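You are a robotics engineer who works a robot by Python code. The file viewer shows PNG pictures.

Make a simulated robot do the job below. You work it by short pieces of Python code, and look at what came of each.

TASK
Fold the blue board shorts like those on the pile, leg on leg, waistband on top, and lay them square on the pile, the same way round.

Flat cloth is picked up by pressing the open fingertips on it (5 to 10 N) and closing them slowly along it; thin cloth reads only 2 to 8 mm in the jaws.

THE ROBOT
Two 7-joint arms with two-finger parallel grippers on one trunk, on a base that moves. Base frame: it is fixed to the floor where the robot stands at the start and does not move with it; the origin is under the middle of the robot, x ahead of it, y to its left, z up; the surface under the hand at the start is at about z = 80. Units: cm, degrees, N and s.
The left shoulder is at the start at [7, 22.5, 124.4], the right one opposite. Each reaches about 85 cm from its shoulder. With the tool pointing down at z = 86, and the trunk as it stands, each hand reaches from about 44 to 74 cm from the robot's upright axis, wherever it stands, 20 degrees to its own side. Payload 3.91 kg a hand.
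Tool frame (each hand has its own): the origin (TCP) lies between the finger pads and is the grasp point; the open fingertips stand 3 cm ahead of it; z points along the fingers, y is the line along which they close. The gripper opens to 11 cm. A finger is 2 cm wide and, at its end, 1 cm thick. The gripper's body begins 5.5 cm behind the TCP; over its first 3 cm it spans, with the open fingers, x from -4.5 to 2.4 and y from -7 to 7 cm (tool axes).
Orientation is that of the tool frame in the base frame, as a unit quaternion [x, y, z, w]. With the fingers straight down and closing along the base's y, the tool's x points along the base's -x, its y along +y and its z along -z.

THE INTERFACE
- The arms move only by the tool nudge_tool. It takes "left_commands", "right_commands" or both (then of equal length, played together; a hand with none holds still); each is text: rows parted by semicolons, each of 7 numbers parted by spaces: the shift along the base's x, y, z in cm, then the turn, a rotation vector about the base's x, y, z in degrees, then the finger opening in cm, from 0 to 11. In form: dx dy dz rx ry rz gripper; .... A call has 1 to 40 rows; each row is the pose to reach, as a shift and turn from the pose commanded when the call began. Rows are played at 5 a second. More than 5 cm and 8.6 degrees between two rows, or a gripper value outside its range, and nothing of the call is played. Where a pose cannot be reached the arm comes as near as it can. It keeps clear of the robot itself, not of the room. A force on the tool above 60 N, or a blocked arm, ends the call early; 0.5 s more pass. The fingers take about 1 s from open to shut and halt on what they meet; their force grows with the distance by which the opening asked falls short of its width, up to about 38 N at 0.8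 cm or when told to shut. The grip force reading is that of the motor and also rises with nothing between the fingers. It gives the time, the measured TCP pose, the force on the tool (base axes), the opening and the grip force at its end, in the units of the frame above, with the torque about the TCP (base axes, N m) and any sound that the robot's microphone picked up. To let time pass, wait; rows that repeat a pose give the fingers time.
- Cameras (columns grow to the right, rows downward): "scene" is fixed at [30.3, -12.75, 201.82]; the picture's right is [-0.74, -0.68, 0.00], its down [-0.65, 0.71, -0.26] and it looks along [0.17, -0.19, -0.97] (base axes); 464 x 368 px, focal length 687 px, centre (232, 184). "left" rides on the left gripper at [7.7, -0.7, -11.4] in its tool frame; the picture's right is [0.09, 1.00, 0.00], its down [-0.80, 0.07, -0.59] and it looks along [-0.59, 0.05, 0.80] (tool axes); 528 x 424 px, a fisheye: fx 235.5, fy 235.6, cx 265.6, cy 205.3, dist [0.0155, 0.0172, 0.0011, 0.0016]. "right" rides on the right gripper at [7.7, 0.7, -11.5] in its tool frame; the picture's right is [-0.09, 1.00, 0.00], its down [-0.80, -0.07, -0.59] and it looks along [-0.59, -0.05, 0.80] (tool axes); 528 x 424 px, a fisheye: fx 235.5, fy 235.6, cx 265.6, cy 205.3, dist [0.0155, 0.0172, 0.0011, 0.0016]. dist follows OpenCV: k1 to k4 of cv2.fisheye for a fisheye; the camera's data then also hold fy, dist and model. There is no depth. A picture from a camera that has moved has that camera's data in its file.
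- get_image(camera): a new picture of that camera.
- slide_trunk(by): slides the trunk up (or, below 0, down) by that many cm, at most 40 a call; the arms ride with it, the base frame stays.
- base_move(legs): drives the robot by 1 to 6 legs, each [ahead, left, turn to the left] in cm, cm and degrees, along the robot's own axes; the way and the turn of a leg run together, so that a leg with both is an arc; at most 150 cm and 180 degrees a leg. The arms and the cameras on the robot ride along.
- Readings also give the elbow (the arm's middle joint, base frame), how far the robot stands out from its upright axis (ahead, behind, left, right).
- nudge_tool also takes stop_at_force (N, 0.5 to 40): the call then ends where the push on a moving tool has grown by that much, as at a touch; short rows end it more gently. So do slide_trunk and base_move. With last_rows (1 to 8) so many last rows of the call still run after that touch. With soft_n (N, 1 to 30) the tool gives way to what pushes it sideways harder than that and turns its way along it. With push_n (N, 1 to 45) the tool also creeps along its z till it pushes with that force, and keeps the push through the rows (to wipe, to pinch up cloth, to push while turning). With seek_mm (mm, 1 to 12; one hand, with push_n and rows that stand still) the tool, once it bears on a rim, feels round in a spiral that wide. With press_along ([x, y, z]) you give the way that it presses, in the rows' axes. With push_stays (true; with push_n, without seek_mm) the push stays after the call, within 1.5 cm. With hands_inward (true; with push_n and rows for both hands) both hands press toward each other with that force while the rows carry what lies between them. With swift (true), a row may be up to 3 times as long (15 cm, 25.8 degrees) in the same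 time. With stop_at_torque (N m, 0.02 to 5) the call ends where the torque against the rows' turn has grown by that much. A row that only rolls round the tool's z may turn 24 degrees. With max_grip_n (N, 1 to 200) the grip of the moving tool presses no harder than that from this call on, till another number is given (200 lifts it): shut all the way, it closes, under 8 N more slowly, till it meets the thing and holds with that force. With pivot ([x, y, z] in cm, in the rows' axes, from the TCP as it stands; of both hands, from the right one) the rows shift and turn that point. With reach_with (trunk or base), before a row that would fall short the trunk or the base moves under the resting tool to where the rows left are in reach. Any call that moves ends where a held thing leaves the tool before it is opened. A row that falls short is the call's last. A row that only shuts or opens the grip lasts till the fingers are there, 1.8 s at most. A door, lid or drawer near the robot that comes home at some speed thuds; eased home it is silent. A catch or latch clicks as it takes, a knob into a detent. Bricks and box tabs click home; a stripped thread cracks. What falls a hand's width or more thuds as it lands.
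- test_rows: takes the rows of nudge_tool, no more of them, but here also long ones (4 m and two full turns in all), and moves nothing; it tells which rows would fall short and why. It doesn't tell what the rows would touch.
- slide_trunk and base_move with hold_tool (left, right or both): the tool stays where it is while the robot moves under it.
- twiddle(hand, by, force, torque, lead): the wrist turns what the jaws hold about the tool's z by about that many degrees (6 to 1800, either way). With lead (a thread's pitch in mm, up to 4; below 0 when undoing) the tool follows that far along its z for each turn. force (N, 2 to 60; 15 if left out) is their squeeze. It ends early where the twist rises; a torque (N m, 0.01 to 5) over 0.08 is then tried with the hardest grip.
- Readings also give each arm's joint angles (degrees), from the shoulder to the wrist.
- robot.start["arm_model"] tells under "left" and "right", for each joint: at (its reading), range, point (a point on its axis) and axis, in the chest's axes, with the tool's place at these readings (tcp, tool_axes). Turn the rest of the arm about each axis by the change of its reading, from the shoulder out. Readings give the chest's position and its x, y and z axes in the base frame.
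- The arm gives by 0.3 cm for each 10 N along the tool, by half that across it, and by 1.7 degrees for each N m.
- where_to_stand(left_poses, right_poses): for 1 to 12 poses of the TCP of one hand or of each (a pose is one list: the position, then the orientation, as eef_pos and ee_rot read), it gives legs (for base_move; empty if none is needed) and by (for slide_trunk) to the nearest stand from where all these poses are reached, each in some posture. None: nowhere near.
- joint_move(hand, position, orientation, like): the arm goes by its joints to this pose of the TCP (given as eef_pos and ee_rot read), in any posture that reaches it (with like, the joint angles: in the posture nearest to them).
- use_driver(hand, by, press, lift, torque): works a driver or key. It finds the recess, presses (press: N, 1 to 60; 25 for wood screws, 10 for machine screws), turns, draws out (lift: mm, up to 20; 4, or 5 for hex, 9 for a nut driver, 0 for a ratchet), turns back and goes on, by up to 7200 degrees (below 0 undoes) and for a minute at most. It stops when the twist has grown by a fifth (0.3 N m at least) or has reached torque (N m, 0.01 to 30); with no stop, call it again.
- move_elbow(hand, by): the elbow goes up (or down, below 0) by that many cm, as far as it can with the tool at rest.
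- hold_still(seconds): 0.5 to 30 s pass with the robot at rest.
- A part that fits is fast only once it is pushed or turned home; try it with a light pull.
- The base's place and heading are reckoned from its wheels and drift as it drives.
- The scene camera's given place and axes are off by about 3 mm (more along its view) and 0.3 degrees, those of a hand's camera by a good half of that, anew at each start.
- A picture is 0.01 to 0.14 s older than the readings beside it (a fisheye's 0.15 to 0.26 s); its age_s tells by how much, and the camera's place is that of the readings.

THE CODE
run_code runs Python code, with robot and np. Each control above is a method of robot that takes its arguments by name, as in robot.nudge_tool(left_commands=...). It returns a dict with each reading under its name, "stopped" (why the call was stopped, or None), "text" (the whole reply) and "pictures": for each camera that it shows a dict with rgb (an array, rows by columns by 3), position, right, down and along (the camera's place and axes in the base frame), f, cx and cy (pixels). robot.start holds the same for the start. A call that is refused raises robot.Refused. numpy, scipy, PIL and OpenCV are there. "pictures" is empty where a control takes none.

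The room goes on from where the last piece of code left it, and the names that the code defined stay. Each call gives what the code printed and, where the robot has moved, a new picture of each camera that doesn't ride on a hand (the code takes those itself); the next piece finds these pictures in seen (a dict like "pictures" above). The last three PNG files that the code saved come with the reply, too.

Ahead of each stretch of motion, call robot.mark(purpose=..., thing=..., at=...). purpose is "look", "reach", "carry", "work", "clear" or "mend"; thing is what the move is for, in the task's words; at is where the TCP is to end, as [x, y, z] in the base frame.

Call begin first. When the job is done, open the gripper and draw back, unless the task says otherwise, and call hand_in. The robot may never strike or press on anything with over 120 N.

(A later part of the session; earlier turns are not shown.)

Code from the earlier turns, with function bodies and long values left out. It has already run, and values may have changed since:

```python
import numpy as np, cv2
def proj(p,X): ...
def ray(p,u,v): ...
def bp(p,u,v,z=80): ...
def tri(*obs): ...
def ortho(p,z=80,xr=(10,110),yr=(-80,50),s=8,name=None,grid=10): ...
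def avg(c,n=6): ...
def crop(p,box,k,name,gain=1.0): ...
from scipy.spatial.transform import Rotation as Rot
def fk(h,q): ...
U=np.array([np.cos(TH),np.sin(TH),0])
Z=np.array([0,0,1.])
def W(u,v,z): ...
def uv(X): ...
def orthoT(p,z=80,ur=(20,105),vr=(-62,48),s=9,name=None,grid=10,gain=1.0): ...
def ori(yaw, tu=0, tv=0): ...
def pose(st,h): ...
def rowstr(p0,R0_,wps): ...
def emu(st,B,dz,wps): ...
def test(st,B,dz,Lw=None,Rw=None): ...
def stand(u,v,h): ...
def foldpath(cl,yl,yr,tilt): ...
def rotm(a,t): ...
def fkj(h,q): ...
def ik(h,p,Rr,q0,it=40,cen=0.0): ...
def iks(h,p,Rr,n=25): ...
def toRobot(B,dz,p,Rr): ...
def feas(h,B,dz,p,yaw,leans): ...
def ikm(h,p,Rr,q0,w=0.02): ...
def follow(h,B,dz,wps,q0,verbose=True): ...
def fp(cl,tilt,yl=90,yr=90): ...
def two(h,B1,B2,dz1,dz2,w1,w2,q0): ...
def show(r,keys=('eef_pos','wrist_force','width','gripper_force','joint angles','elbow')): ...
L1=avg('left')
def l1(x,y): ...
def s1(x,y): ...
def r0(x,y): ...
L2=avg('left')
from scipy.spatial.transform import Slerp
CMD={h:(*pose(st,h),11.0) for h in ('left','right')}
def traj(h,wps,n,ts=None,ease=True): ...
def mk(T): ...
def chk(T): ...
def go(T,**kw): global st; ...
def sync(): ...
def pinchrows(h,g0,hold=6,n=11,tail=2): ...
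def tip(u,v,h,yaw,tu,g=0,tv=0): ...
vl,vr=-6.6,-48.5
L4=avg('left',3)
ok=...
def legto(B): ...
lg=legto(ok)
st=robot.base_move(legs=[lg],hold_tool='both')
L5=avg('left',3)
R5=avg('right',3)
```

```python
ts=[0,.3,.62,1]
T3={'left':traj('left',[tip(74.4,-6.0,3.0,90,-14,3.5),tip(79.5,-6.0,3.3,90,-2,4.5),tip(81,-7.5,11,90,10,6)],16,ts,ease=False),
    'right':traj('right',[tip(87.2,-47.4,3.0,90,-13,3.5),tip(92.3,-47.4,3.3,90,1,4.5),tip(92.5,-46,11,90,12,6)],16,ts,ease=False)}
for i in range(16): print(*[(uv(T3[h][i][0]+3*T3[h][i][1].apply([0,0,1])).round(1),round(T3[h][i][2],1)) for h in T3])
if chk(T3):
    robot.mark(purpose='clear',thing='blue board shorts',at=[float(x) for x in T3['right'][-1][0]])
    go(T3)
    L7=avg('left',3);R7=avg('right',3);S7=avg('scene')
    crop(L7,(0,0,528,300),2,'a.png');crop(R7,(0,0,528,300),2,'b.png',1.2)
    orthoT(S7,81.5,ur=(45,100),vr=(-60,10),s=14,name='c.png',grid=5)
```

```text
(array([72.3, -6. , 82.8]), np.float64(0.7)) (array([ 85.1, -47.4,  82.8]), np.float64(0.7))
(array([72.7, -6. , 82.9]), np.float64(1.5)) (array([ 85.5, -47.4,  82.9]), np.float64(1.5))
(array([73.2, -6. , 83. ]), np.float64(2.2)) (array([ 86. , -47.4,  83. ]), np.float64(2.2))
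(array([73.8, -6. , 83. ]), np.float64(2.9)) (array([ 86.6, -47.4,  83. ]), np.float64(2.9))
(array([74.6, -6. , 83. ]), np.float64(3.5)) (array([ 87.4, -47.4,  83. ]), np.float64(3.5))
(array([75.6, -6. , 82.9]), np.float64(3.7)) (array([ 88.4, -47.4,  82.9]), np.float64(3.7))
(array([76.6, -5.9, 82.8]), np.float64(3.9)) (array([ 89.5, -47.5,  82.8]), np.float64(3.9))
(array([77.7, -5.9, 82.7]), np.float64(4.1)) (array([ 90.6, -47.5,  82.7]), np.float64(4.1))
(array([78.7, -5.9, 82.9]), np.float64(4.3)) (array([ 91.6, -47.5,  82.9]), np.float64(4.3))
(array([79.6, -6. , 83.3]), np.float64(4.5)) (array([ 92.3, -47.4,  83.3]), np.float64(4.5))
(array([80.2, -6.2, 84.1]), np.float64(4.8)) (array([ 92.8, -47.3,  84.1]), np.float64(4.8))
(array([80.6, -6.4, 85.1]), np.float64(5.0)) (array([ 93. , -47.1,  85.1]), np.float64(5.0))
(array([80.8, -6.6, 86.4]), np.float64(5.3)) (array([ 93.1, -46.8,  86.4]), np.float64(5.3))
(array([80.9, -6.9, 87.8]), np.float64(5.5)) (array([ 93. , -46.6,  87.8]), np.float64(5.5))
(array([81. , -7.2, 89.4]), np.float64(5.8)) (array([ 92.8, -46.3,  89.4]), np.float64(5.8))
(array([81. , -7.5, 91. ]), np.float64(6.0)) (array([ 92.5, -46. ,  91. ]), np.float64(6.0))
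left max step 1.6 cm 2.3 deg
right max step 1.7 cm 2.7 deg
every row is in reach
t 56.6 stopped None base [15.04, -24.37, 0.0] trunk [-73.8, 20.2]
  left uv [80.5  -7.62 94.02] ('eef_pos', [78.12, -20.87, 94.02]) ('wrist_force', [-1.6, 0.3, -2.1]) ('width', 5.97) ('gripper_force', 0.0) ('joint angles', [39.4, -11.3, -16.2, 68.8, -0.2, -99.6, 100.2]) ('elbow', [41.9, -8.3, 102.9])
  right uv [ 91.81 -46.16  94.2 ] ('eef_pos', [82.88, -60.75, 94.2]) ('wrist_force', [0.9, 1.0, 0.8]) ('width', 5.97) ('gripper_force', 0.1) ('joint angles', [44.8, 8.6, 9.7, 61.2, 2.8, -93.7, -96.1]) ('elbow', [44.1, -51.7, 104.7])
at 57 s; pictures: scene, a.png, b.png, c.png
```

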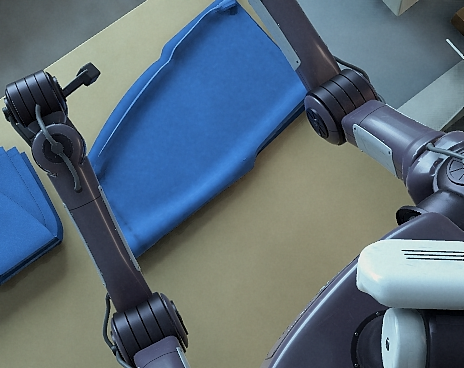

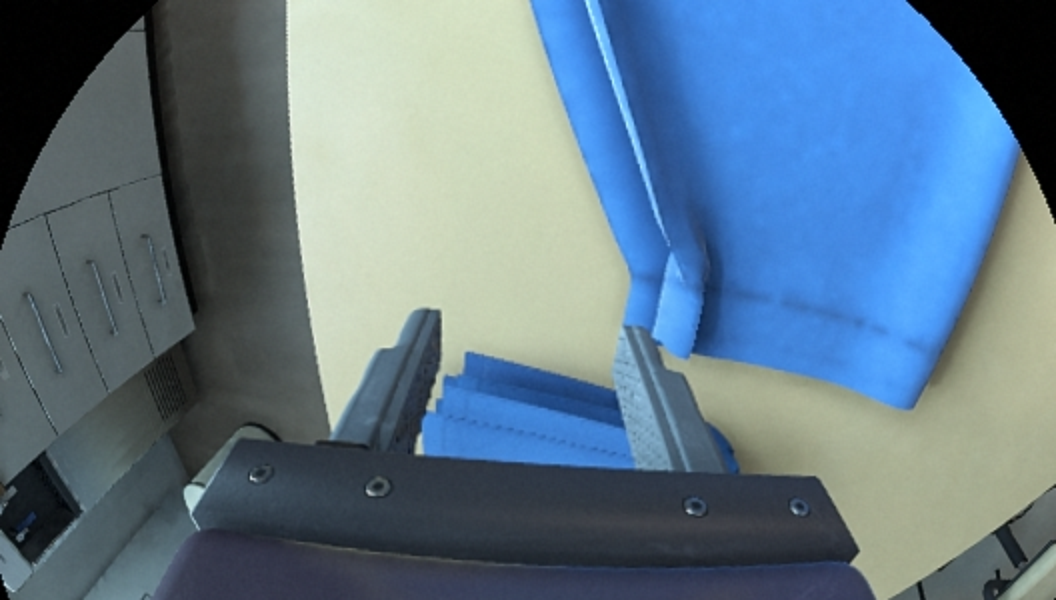

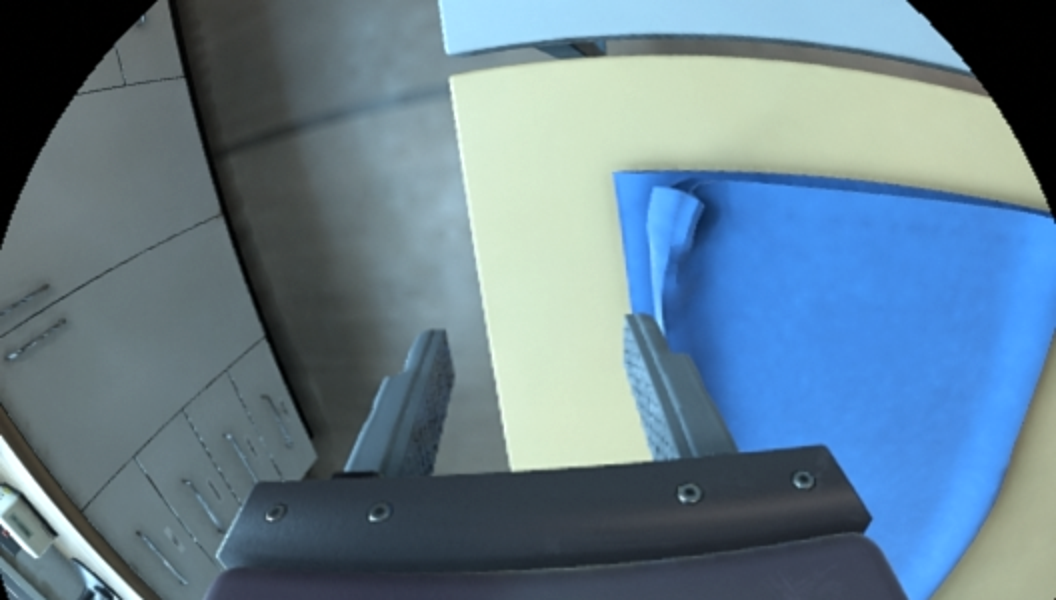

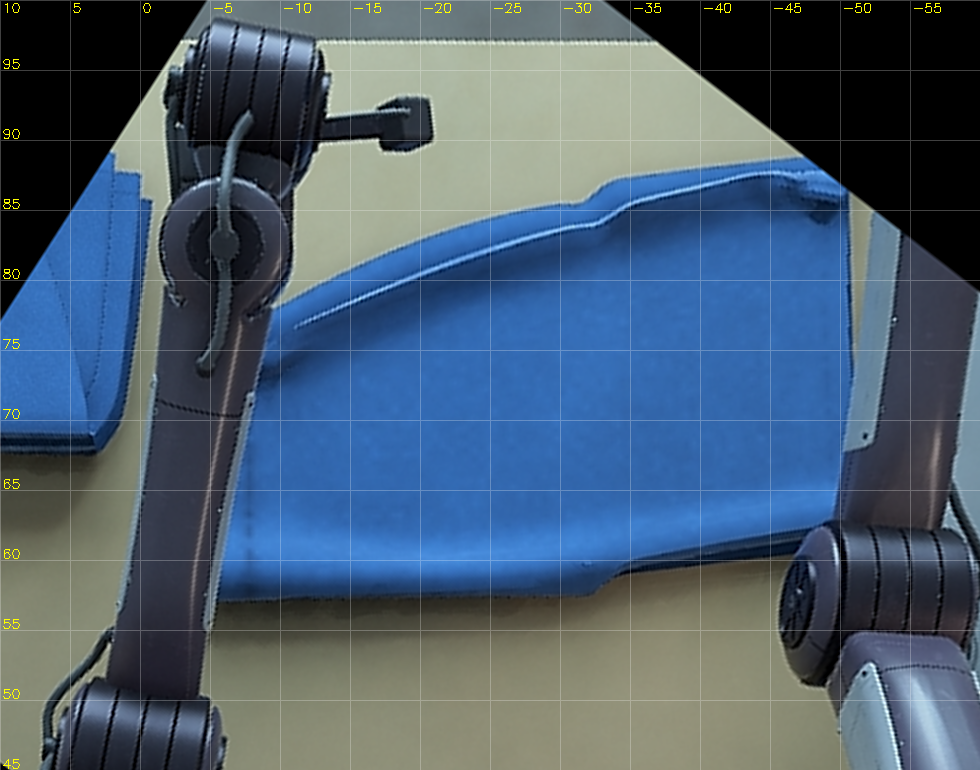

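```python
L7=avg('left',6);R7=avg('right',6);S7=avg('scene')
crop(L7,(270,60,410,200),7,'a.png',1.1);crop(R7,(290,65,410,185),8,'b.png',1.2);crop(S7,(70,0,270,200),5,'c.png',1.3)
```

```text
at 57 s; pictures: a.png, b.png, c.png
```

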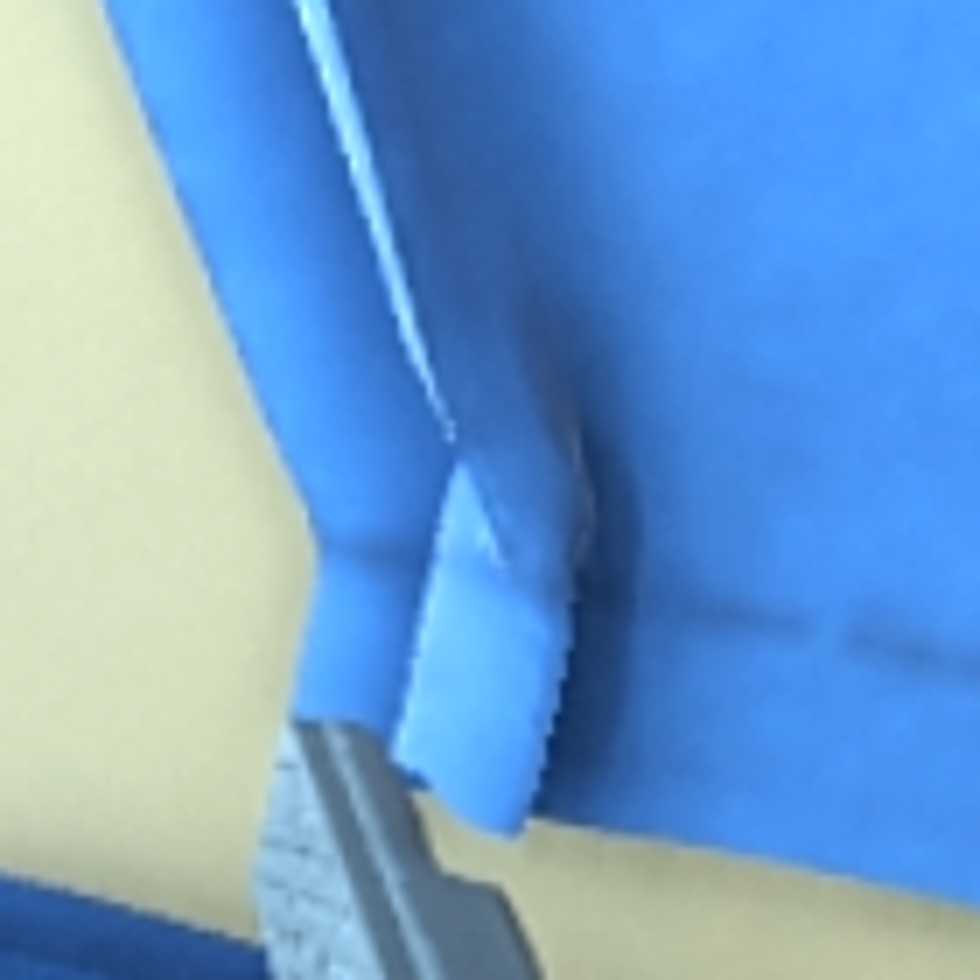

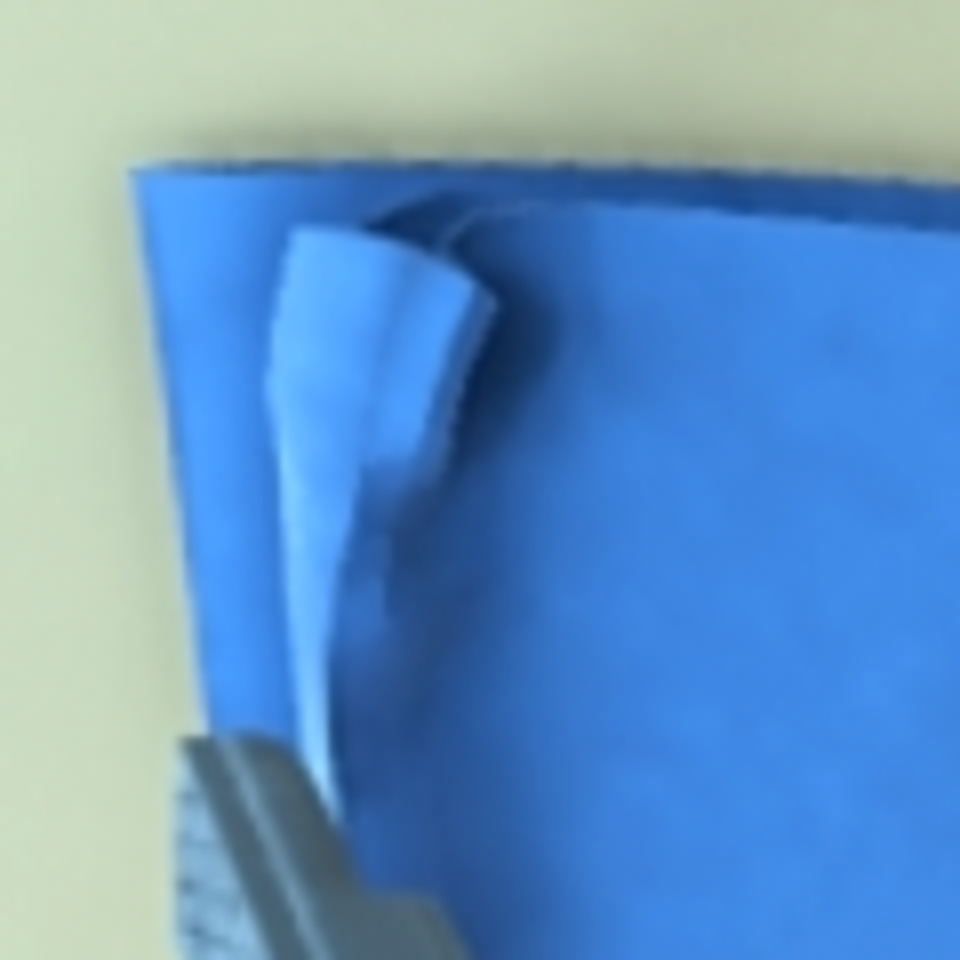

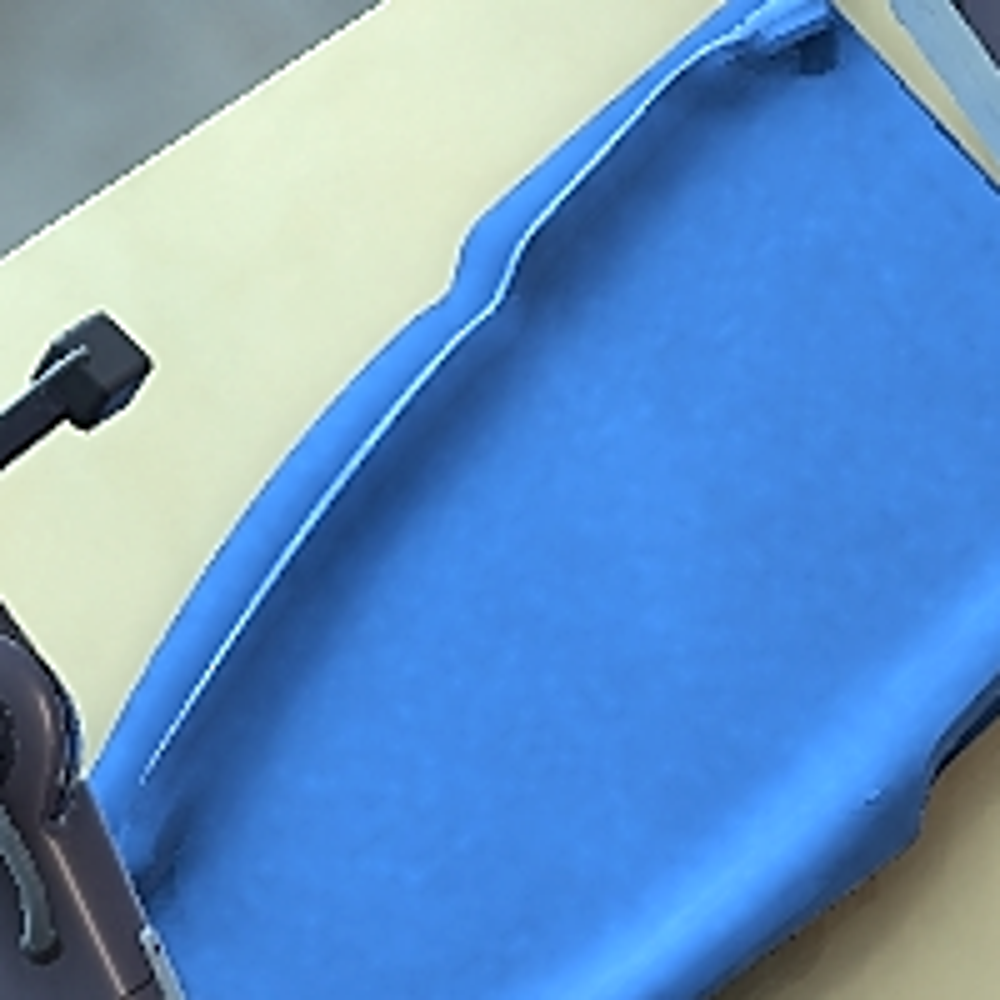

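```python
def r7(x,y): return (R7,290+x/8-.44,65+y/8-.44)
def l7(x,y): return (L7,270+x/7-.43,60+y/7-.43)
def s7(x,y): return (S7,70+x/5-.4,y/5-.4)
print(uv(R7['position']),uv(L7['position']))
X,e=tri(r7(495,303),s7(832,12));print('curl tip',uv(X),e)
for z in (81,82,83,84): print(z,'R tip',uv(bp(*r7(495,303),z)),'R back',uv(bp(*r7(295,232),z)),'| L tip',uv(bp(*l7(520,835),z)),'L back',uv(bp(*l7(395,765),z)),'Lwaist edge',uv(bp(*l7(700,855),z)))
print('lower hem corner',uv(bp(*r7(133,172),80.8)),'lower waist',uv(bp(*l7(295,715),81.2)))
# rim height: intersect left-camera rim rays with scene rim curve
rim_s=[s7(148,775),s7(200,690),s7(260,600),s7(330,505),s7(400,405),s7(450,345)]
for z in (82,83,84,85):
    A=np.array([uv(bp(*o,z)) for o in rim_s]);Bq=np.array([uv(bp(L7,u/2,v/2,z)) for u,v in [(592,2),(618,90),(645,185),(660,225)]])
    print(z,[round(b[0]-np.interp(-b[1],-A[:,1],A[:,0]),2) for b in Bq],Bq[:,:2].round(1).tolist())
```

```text
[ 88.55 -53.91 105.19] [ 79.35 -15.37 105.35]
curl tip [ 85.6 -49.5  83. ] [array([ 3.6, -3.2]), array([-2.4, -0.3])]
81 R tip [ 85.68 -48.75  81.  ] R back [ 88.2  -49.57  81.  ] | L tip [73.2  -2.94 81.  ] L back [75.54 -3.78 81.  ] Lwaist edge [70.05 -3.23 81.  ]
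82 R tip [ 85.79 -48.96  82.  ] R back [ 88.22 -49.75  82.  ] | L tip [73.45 -3.45 82.  ] L back [75.7  -4.25 82.  ] Lwaist edge [70.43 -3.73 82.  ]
83 R tip [ 85.91 -49.18  83.  ] R back [ 88.23 -49.93  83.  ] | L tip [73.7  -3.96 83.  ] L back [75.86 -4.73 83.  ] Lwaist edge [70.81 -4.23 83.  ]
84 R tip [ 86.03 -49.39  84.  ] R back [ 88.25 -50.11  84.  ] | L tip [73.95 -4.47 84.  ] L back [76.01 -5.21 84.  ] Lwaist edge [71.19 -4.73 84.  ]
lower hem corner [ 90.22 -50.29  80.8 ] lower waist [77.33 -4.43 81.2 ]
82 [np.float64(0.87), np.float64(0.73), np.float64(0.68), np.float64(0.03)] [[81.1, -20.6], [79.5, -16.6], [77.6, -12.3], [76.5, -10.5]]
83 [np.float64(1.24), np.float64(1.11), np.float64(1.05), np.float64(0.52)] [[81.1, -20.4], [79.5, -16.5], [77.7, -12.4], [76.7, -10.7]]
84 [np.float64(1.6), np.float64(1.48), np.float64(1.43), np.float64(1.01)] [[81.0, -20.2], [79.5, -16.5], [77.8, -12.6], [76.8, -10.9]]
85 [np.float64(1.97), np.float64(1.86), np.float64(1.8), np.float64(1.5)] [[80.9, -19.9], [79.5, -16.4], [77.8, -12.7], [76.9, -11.1]]
at 57 s; pictures: none, as the robot has not moved
```

```python
Ta={'left':traj('left',[tip(72.5,-6.9,7.5,90,8,1.5),tip(69.8,-6.6,2.0,90,5,0.6)],9,[0,.6,1]),
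    'right':traj('right',[tip(84.8,-47.3,7.5,90,8,1.5),tip(82.0,-48,2.0,90,5,0.6)],9,[0,.6,1])}
def line(a,b,n): 
    sl=Slerp([0,1],Rot.concatenate([a[1],b[1]]));return [(a[0]+(b[0]-a[0])*s,sl(s),a[2]+(b[2]-a[2])*s) for s in np.arange(1,n+1)/n]
def poly(a,segs):
    o=[]
    for b,n in segs: o+=line(a,b,n);a=b
    return o
Ta['left']+=poly(Ta['left'][-1],[(tip(72,-6.6,1.45,90,4,.6),3),(tip(77.3,-6.6,1.15,90,0,.6),8),(tip(79.5,-6.6,1.4,90,2,.6),3),(tip(81,-7,4.5,90,6,2),2),(tip(80,-8.5,10,90,10,5),3)])
Ta['right']+=poly(Ta['right'][-1],[(tip(84.3,-48,1.45,90,4,.6),3),(tip(89.8,-48,1.15,90,0,.6),8),(tip(92,-48,1.4,90,3,.6),3),(tip(93,-47.5,4.5,90,8,2),2),(tip(91.5,-45.5,10,90,12,5),3)])
if chk(Ta):
    robot.mark(purpose='mend',thing='blue board shorts: smooth the curled corners',at=[float(x) for x in Ta['right'][-1][0]])
    go(Ta)
    L8=avg('left',4);R8=avg('right',4);S8=avg('scene')
    crop(L8,(200,0,528,250),3,'a.png');crop(R8,(200,0,528,250),3,'b.png',1.2)
    orthoT(S8,81.5,ur=(45,100),vr=(-60,10),s=14,name='c.png',grid=5)
```

```text
left max step 2.1 cm 2.0 deg
right max step 2.0 cm 2.5 deg
every row is in reach
t 62.7 stopped None base [15.04, -24.37, 0.0] trunk [-73.8, 20.2]
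  left uv [79.49 -8.67 93.01] ('eef_pos', [76.95, -21.74, 93.01]) ('wrist_force', [-1.5, 0.4, -1.5]) ('width', 4.98) ('gripper_force', 0.0) ('joint angles', [37.3, -11.0, -19.3, 70.6, 4.4, -99.4, 98.2]) ('elbow', [41.0, -8.3, 102.1])
  right uv [ 90.78 -45.69  93.25] ('eef_pos', [81.94, -60.12, 93.25]) ('wrist_force', [-0.7, 1.2, -0.7]) ('width', 4.98) ('gripper_force', 0.1) ('joint angles', [42.3, 7.9, 8.9, 63.9, 7.1, -94.0, -99.1]) ('elbow', [43.3, -51.3, 103.7])
at 63 s; pictures: scene, a.png, b.png, c.png
```

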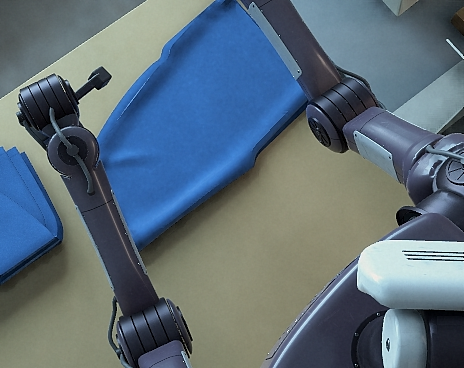

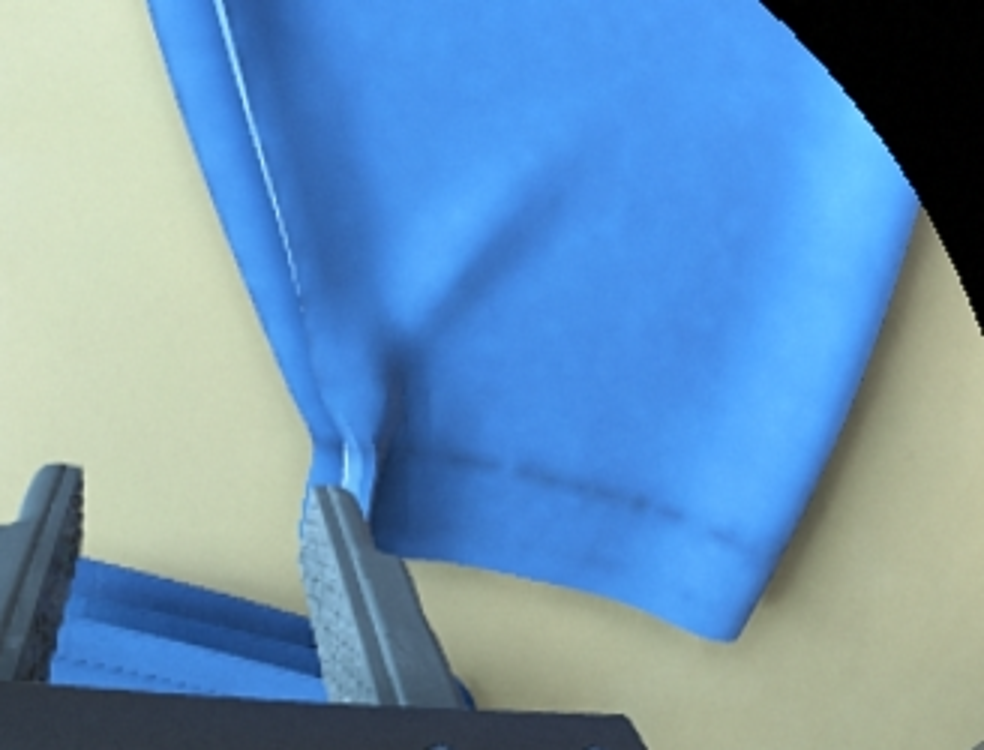

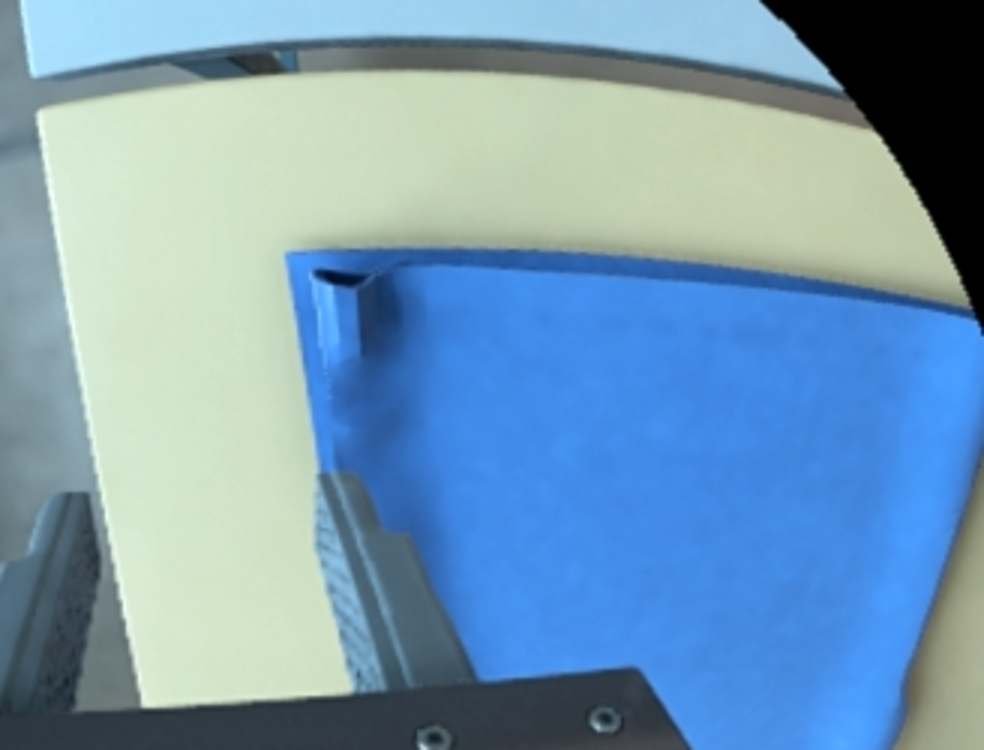

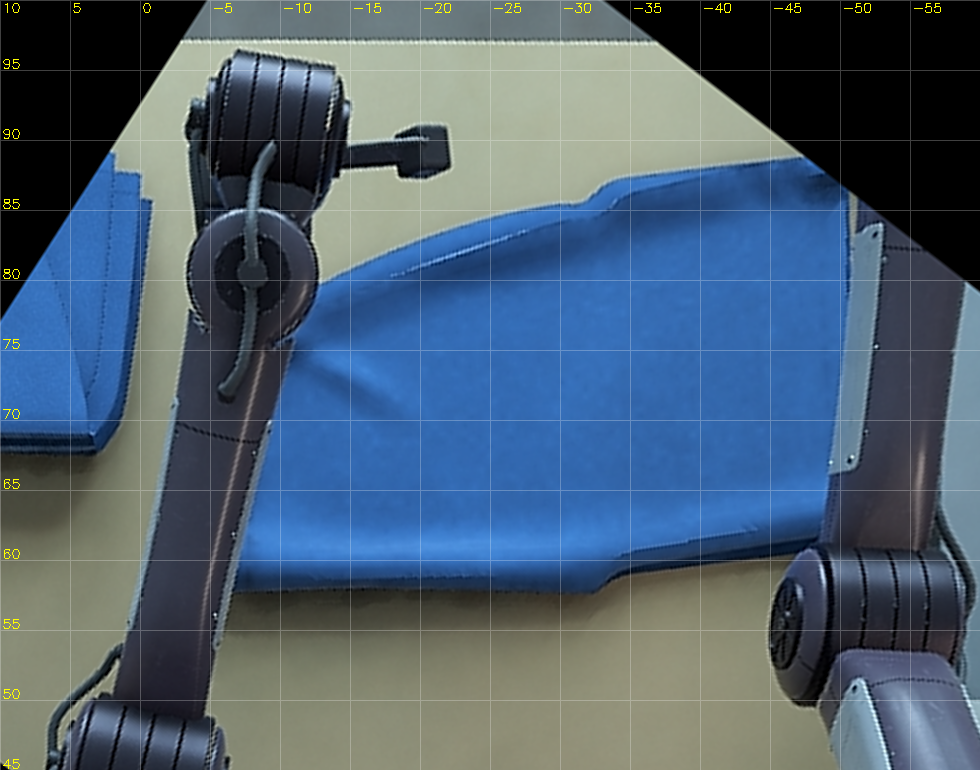

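```python
crop(L2,(110,105,210,205),8,'a.png',1.2);crop(L4,(140,120,260,240),8,'b.png',1.2)
X,e=tri(l1(86,397),(L2,122.3,160),(L4,155,182.5));print('waist right corner',uv(X),e)
orthoT(L1,84.5,ur=(60,100),vr=(-5,38),s=20,name='c.png',grid=5);
```

```text
waist right corner [94.73 11.57 84.32] [array([ 0.4, -0.1]), array([-0.8,  0.3]), array([ 0.7, -0.2])]
at 63 s; pictures: a.png, b.png, c.png
```

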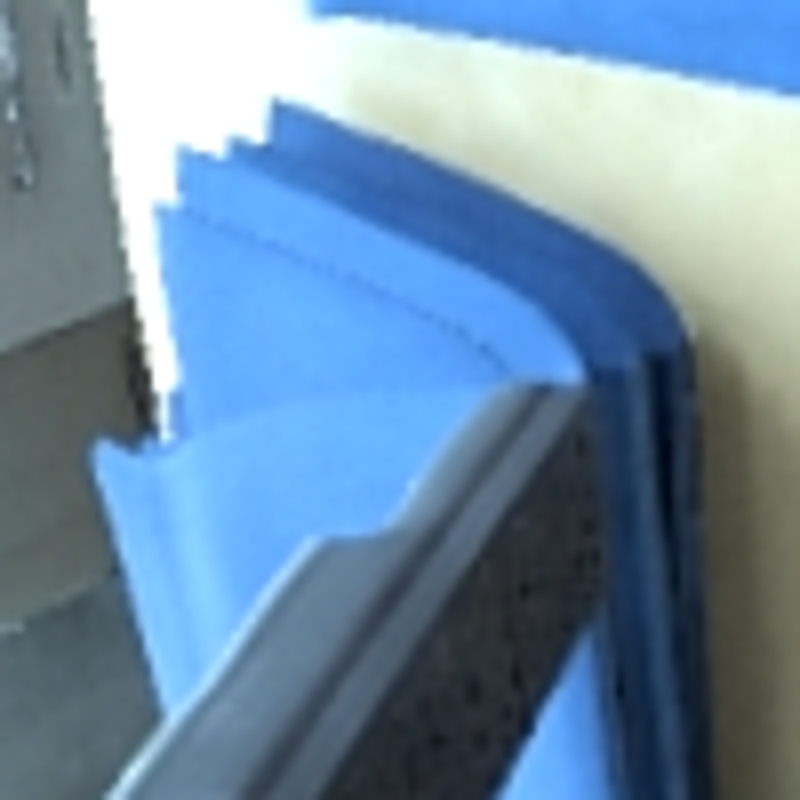

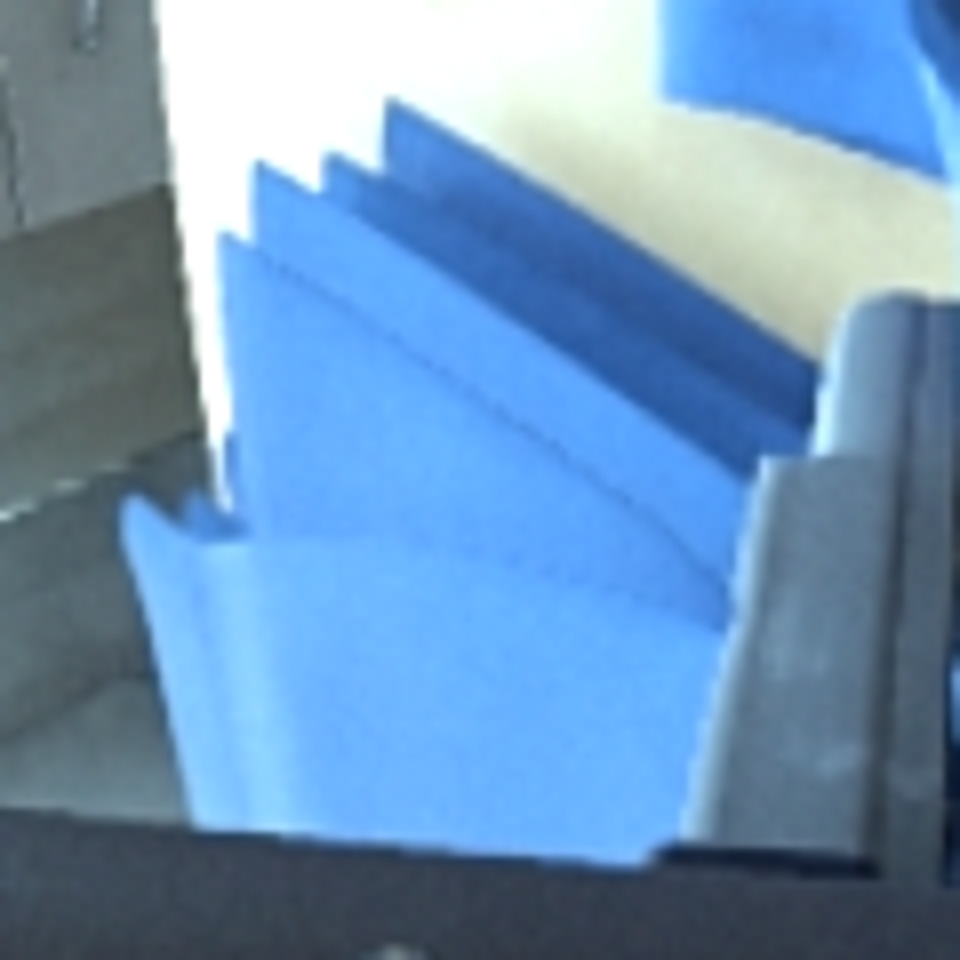

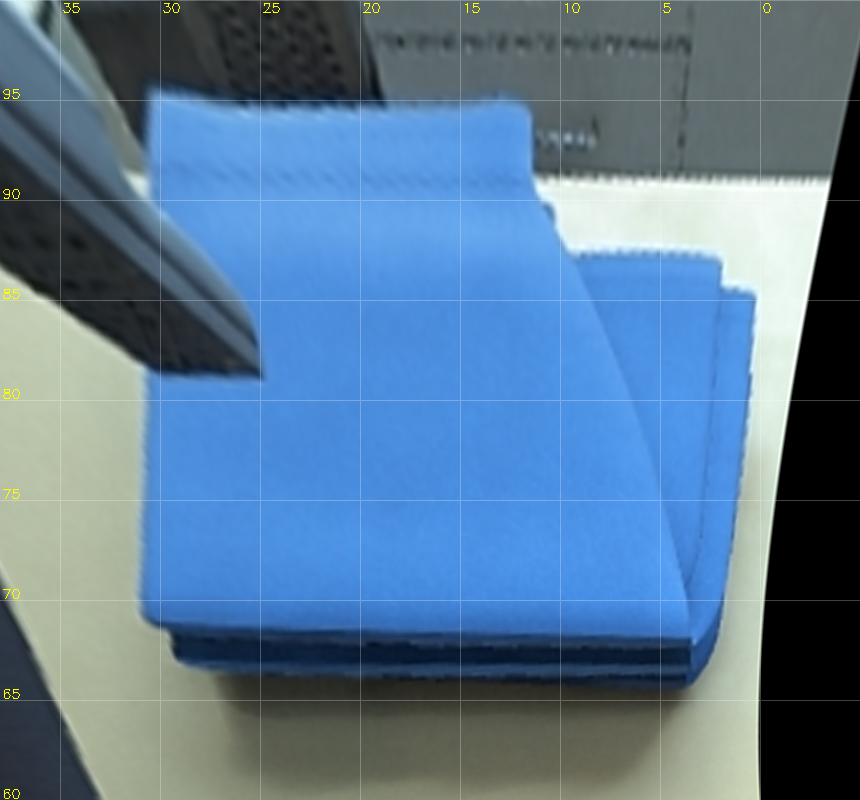

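```python
vf=-30.6;uL,uR=61.8,81.5
Tb={'left':traj('left',[tip(70,-20,9,45,5,7),tip(uL,vf,7,5,0,7),tip(uL,vf,2.6,0,0,7)],20,[0,.42,.8,1]),
    'right':traj('right',[tip(86,-38,9,45,5,7),tip(uR,vf,7,5,0,7),tip(uR,vf,2.6,0,0,7)],20,[0,.42,.8,1])}
chk(Tb)
c=st['robot x, y, heading']
for h in Tb:
    print(h);follow(h,c,0,[Tb[h][i] for i in (5,10,15,19)],st[h+'_joint angles'])
print('chair',uv(bp(L2,510,305,8)),uv(bp(L2,467,285,0)),uv(bp(L2,520,256,0)),uv(bp(L2,473,318,0)))
```

```text
left max step 2.8 cm 7.0 deg
right max step 1.8 cm 7.0 deg
left hand would fall short: row 11, 12, 13, 14, 15, 16 (row 11: the arm would meet the robot's body; short by 2.7 cm and 7.0 degrees; another posture of the arm reaches the last pose; with reach_with the robot looks for a place from which the rows are in reach)
right hand would fall short: row 12, 13, 14, 15 (row 12: the arm would meet the robot's body; short by 1.2 cm and 5.0 degrees; another posture of the arm reaches the last pose; with reach_with the robot looks for a place from which the rows are in reach)
left
    [ 74. -15.  92.] [  32.  -12.  -32.   77.   23. -104.   66.] e 0.01 elb [ 24.  15. 101.]
    [ 66. -25.  92.] [  27.  -15.  -46.   82.   23. -110.   46.] e 0.02 elb [ 21.  13. 100.]
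    [ 62. -31.  89.] [  23.  -20.  -52.   77.   21. -107.   28.] e 0.02 elb [19. 11. 99.]
    [ 62. -31.  86.] [  21.  -20.  -50.   74.   17. -103.   27.] e 0.02 elb [18. 11. 99.]
right
    [ 88. -41.  92.] [ 40.   6.   0.  65.  20. -99. -78.] e 0.01 elb [ 28. -26. 103.]
    [ 84. -35.  92.] [  36.    2.   -2.   73.    6. -106.  -25.] e 0.01 elb [ 26. -23. 101.]
    [ 81. -30.  89.] [  33.   -2.   -4.   72.    4. -105.    7.] e 0.01 elb [ 25. -21. 100.]
    [ 82. -31.  86.] [  32.   -2.   -4.   68.    3. -100.   11.] e 0.01 elb [ 25. -21. 100.]
chair [-77.64  69.35   8.  ] [-47.67  74.22   0.  ] [-63.07  41.92   0.  ] [-72.53  98.59  -0.  ]
at 63 s; pictures: scene
```

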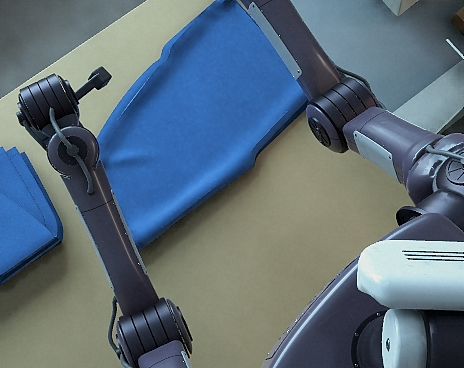

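```python
for nm,lw,rw in [('a',[tip(69,-15,8.5,30,5,7),tip(62.5,-26,6,0,0,7),tip(uL,vf,2.6,0,0,7)],[tip(87,-41,8.5,30,5,7),tip(82.5,-33,6,0,0,7),tip(uR,vf,2.6,0,0,7)]),
                 ('b',[tip(68,-15,7,30,5,7),tip(62,-27,5,0,0,7),tip(uL,vf,2.6,0,0,7)],[tip(88,-41,8.5,30,8,7),tip(83.5,-33,6,0,2,7),tip(uR+.5,vf,2.6,0,0,7)])]:
    Tb={'left':traj('left',lw,22,[0,.48,.8,1]),'right':traj('right',rw,22,[0,.48,.8,1])}
    print(nm);chk(Tb)
    for h in Tb: print('  alone',h,robot.test_rows(**mk({h:Tb[h]}))['text'])
```

```text
a
left max step 2.6 cm 7.4 deg
right max step 1.9 cm 7.5 deg
left hand would fall short: row 14, 15, 16, 17, 18, 19, 20, 21, 22 (row 14: the arm would meet the robot's body; short by 2.5 cm and 5.0 degrees; another posture of the arm reaches the last pose; with reach_with the robot looks for a place from which the rows are in reach)
right hand would fall short: row 13, 14, 15, 16, 17, 18, 19, 20, 21, 22 (row 13: the arm would meet the robot's body; short by 0.5 cm and 1.0 degrees; another posture of the arm reaches the last pose; with reach_with the robot looks for a place from which the rows are in reach)
  alone left left hand would fall short: row 14, 15, 16, 17, 18, 19, 20, 21, 22 (row 14: the arm would meet the robot's body; short by 2.5 cm and 5.0 degrees; another posture of the arm reaches the last pose; with reach_with the robot looks for a place from which the rows are in reach)
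  alone right right hand would fall short: row 13, 14, 15, 16, 17, 18, 19, 20, 21, 22 (row 13: the arm would meet the robot's body; short by 0.5 cm and 1.0 degrees; another posture of the arm reaches the last pose; with reach_with the robot looks for a place from which the rows are in reach)
b
left max step 2.7 cm 7.4 deg
right max step 1.8 cm 7.4 deg
left hand would fall short: row 14, 15, 16, 17, 18, 19, 20, 21, 22 (row 14: the arm would meet the robot's body; short by 2.6 cm and 5.0 degrees; another posture of the arm reaches the last pose; with reach_with the robot looks for a place from which the rows are in reach)
right hand would fall short: row 15, 16, 17, 18, 19, 20, 21, 22 (row 15: the arm would meet the robot's body; short by 1.7 cm and 5.0 degrees; another posture of the arm reaches the last pose; with reach_with the robot looks for a place from which the rows are in reach)
  alone left left hand would fall short: row 14, 15, 16, 17, 18, 19, 20, 21, 22 (row 14: the arm would meet the robot's body; short by 2.6 cm and 5.0 degrees; another posture of the arm reaches the last pose; with reach_with the robot looks for a place from which the rows are in reach)
  alone right right hand would fall short: row 15, 16, 17, 18, 19, 20, 21, 22 (row 15: the arm would meet the robot's body; short by 1.7 cm and 5.0 degrees; another posture of the arm reaches the last pose; with reach_with the robot looks for a place from which the rows are in reach)
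at 63 s; pictures: scene
```

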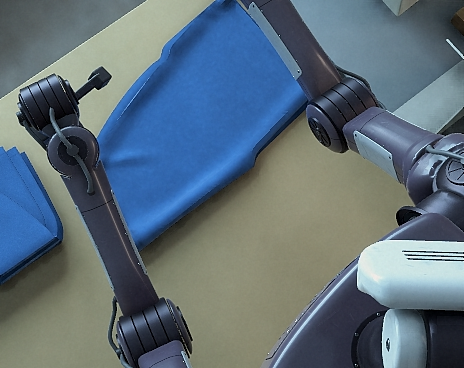

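```python
lw=[tip(71,-17,7.5,48,12,7),tip(63.5,-27.5,4.8,6,9,7),tip(uL,vf,2.4,0,1,7)];rw=[tip(87,-40,7.5,48,12,7),tip(82.6,-32.5,4.8,6,9,7),tip(uR,vf,2.4,0,1,7)]
Tb={'left':traj('left',lw,20,[0,.4,.78,1]),'right':traj('right',rw,20,[0,.4,.78,1])}
chk(Tb)
def pair(uc,vc,h,yaw,lean,g=0,sep=19.7,tw=0):
    # yaw 0: left hand near, right hand far; yaw -90: left hand at +V.  lean: about the fold line, toward the waist side
    Q=Rot.from_rotvec(Z*np.radians(yaw));d=Q.apply(U);o={}
    Rr=Q*ori(0,tw,lean)
    for hh,s in (('left',-1),('right',1)): o[hh]=(W(uc,vc,80+h)+s*d*sep/2-3*Rr.apply([0,0,1]),Rr,g)
    return o
c=st['robot x, y, heading']
uc0=(uL+uR)/2
rot=[pair(uc0+2,vf+1,25,-12,3,tw=5),pair(77,-27,29,-40,15,tw=3),pair(82,-24,30.5,-70,30),pair(86,-22,31,-90,42)]
B3=stand(19,16.7,0)
lay=[pair(88,16.7,31,-90,45),pair(98,16.7,30,-90,50),pair(88,16.7,20,-90,55),pair(78,16.7,11,-90,62),pair(71,16.7,6.5,-90,65),pair(63,16.7,8,-90,65,g=3)]
for h in CMD:
    w=[Tb[h][i] for i in (5,10,15,19)]+[pair(uc0,vf,0.8,0,0)[h]]+emu(st,c,20,[a[h] for a in rot])+emu(st,B3,20,[a[h] for a in lay])
    print(h,robot.test_rows(**mk({h:w}))['text'])
    two(h,c,B3,20,20,[a[h] for a in rot],[a[h] for a in lay],[30,-5,-20,70,10,-100,10])
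```

```text
left max step 2.5 cm 7.3 deg
right max step 1.7 cm 7.3 deg
left hand would fall short: row 13, 14, 15, 16, 17 (row 13: the arm would meet the robot's body; short by 2.1 cm and 7.0 degrees; another posture of the arm reaches the last pose; with reach_with the robot looks for a place from which the rows are in reach)
right hand would fall short: row 14, 15, 16 (row 14: the arm would meet the robot's body; short by 0.6 cm and 3.0 degrees; another posture of the arm reaches the last pose; with reach_with the robot looks for a place from which the rows are in reach)
left left hand would fall short: row 3, 4, 5, 6, 7, 8, 9, 10, 11, 12, 13 (row 3: the arm would meet the robot's body; short by 7.4 cm and 23.0 degrees; another posture of the arm reaches the last pose; with reach_with the robot looks for a place from which the rows are in reach)
    [ 64. -28. 108.] [  23.  -15.  -52.   80.   19. -104.   13.] e 0.02 elb [19. 13. 99.]
    [ 69. -21. 112.] [  32.   -9.  -51.   83.   14. -107.  -14.] e 0.02 elb [ 23.  17. 100.]
    [ 77. -15. 113.] [ 36.  -1. -46.  82.  -1. -90. -34.] e 0.0 elb [ 26.  21. 101.]
    [ 84. -12. 113.] [ 37.   4. -41.  78. -13. -67. -45.] e 0.0 elb [ 26.  23. 101.]
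    [ 86.  27. 113.] [ 32.  15. -35.  85. -11. -65. -43.] e 0.0 elb [ 24.  29. 100.]
    [ 96.  27. 112.] [ 46.   8. -39.  56.  -6. -48. -47.] e 0.0 elb [ 30.  25. 105.]
    [ 86.  27. 102.] [ 30.  18. -54.  72.  14. -42. -44.] e 0.0 elb [ 22.  30. 100.]
    [75. 27. 92.] [ 17.  19. -65.  69.  37. -27. -47.] e 0.0 elb [16. 31. 97.]
    [68. 27. 88.] [ 10.  17. -70.  64.  48. -18. -47.] e 0.0 elb [13. 30. 96.]
    [60. 27. 89.] [  2.  23. -74.  77.  58. -18. -53.] e 0.0 elb [ 9. 32. 96.]
right right hand would fall short: row 10, 11, 12 (row 10: the arm would meet the other arm; short by 0.6 cm and 1.0 degrees; another posture of the arm reaches the last pose; with reach_with the robot looks for a place from which the rows are in reach)
    [ 83. -32. 108.] [ 31.  -1.  -3.  73.   9. -99.  16.] e 0.01 elb [ 24. -22. 100.]
    [ 84. -34. 112.] [ 31.  -3.   3.  80.  23. -98.  26.] e 0.0 elb [ 24. -21. 100.]
    [ 84. -34. 113.] [ 21.  -5.  12.  93. -25. -84.  93.] e 0.0 elb [ 20. -21.  97.]
    [ 84. -32. 113.] [ 16.  13. -16.  98.   6. -72. 112.] e 0.0 elb [ 17. -29.  97.]
    [ 86.   7. 113.] [ 26.   7. -28.  85.   7. -66. 112.] e 0.0 elb [ 22. -25.  98.]
    [ 96.   7. 112.] [ 41.   1. -26.  56.   5. -48. 113.] e 0.0 elb [ 28. -22. 103.]
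    [ 86.   7. 102.] [ 21.   9. -37.  72.  17. -38. 115.] e 0.0 elb [ 19. -26.  97.]
    [75.  7. 92.] [  7.  11. -45.  70.  32. -18. 116.] e 0.0 elb [ 12. -27.  95.]
    [68.  7. 88.] [ -0.  11. -48.  67.  39.  -7. 118.] e 0.0 elb [  8. -27.  95.]
    [60.  7. 89.] [-11.  16. -52.  80.  47.  -6. 114.] e 0.0 elb [  3. -29.  95.]
at 63 s; pictures: scene
```

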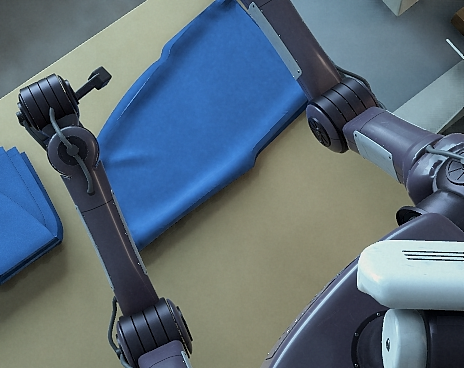

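```python
def short(t): return 'ok' if t=='every row is in reach' else t.split('fall short: ')[1][:75]
for h,u0,pre in (('right',uR,tip(87,-40,5,48,14,7)),('left',uL,tip(71,-17,5,48,14,7))):
  for dz in (0,5,9):
    for hh,ln in ((5,10),(2.4,0),(0.7,0)):
        w=emu(st,c,dz,[pre,tip(u0+1,vf,3,20,15,7),tip(u0,vf,3,0,15,7),tip(u0,vf,hh,0,ln,7)])
        q,e,pts=ikm(h,*toRobot(c,0,*w[-1][:2]),[30,-5,-20,70,10,-100,10])
        print(h,dz,hh,ln,q.round(),short(robot.test_rows(**mk({h:w}))['text']))
```

```text
right 0 5 10 [ 25.   0.  -8.  81.   7. -97.  10.] ok
right 0 2.4 0 [  32.   -2.   -4.   68.    6. -100.    8.] ok
right 0 0.7 0 [ 32.  -2.  -5.  66.  11. -98.   4.] ok
right 5 5 10 [ 24.  -0.  -8.  76.  10. -90.   7.] ok
right 5 2.4 0 [ 31.  -2.  -4.  61.   7. -92.   7.] ok
right 5 0.7 0 [ 31.  -2.  -3.  58.   5. -90.   9.] ok
right 9 5 10 [ 23.  -1.  -7.  70.   9. -83.   8.] ok
right 9 2.4 0 [ 32.  -2.  -3.  54.   3. -86.  10.] ok
right 9 0.7 0 [ 33.  -2.  -3.  50.   2. -83.  11.] ok
left 0 5 10 [  21.  -14.  -58.   84.   16. -101.   33.] row 2, 3, 4 (row 2: the arm would meet the robot's body; short by 11.0 cm a
left 0 2.4 0 [  20.  -20.  -50.   74.   16. -102.   27.] row 2, 3, 4 (row 2: the arm would meet the robot's body; short by 11.0 cm a
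left 0 0.7 0 [  19.  -20.  -48.   72.   11. -100.   30.] row 2, 3, 4 (row 2: the arm would meet the robot's body; short by 11.0 cm a
left 5 5 10 [ 18. -13. -55.  79.   3. -93.  43.] row 2 (row 2: the arm would meet the robot's body; short by 0.8 cm and 1.0 
left 5 2.4 0 [ 18. -20. -45.  68.  -2. -95.  40.] row 2 (row 2: the arm would meet the robot's body; short by 0.8 cm and 1.0 
left 5 0.7 0 [ 19. -20. -44.  65.  -9. -92.  47.] row 2, 4 (row 2: the arm would meet the robot's body; short by 0.8 cm and 1
left 9 5 10 [ 18. -12. -54.  73. -11. -87.  56.] ok
left 9 2.4 0 [ 21. -19. -43.  60. -20. -88.  57.] row 4 (row 4: the arm would meet the robot's body; short by 0.7 cm and 12.0
left 9 0.7 0 [ 23. -19. -44.  55. -27. -84.  64.] row 4 (row 4: the arm would meet the robot's body; short by 1.7 cm and 12.0
at 63 s; pictures: scene
```

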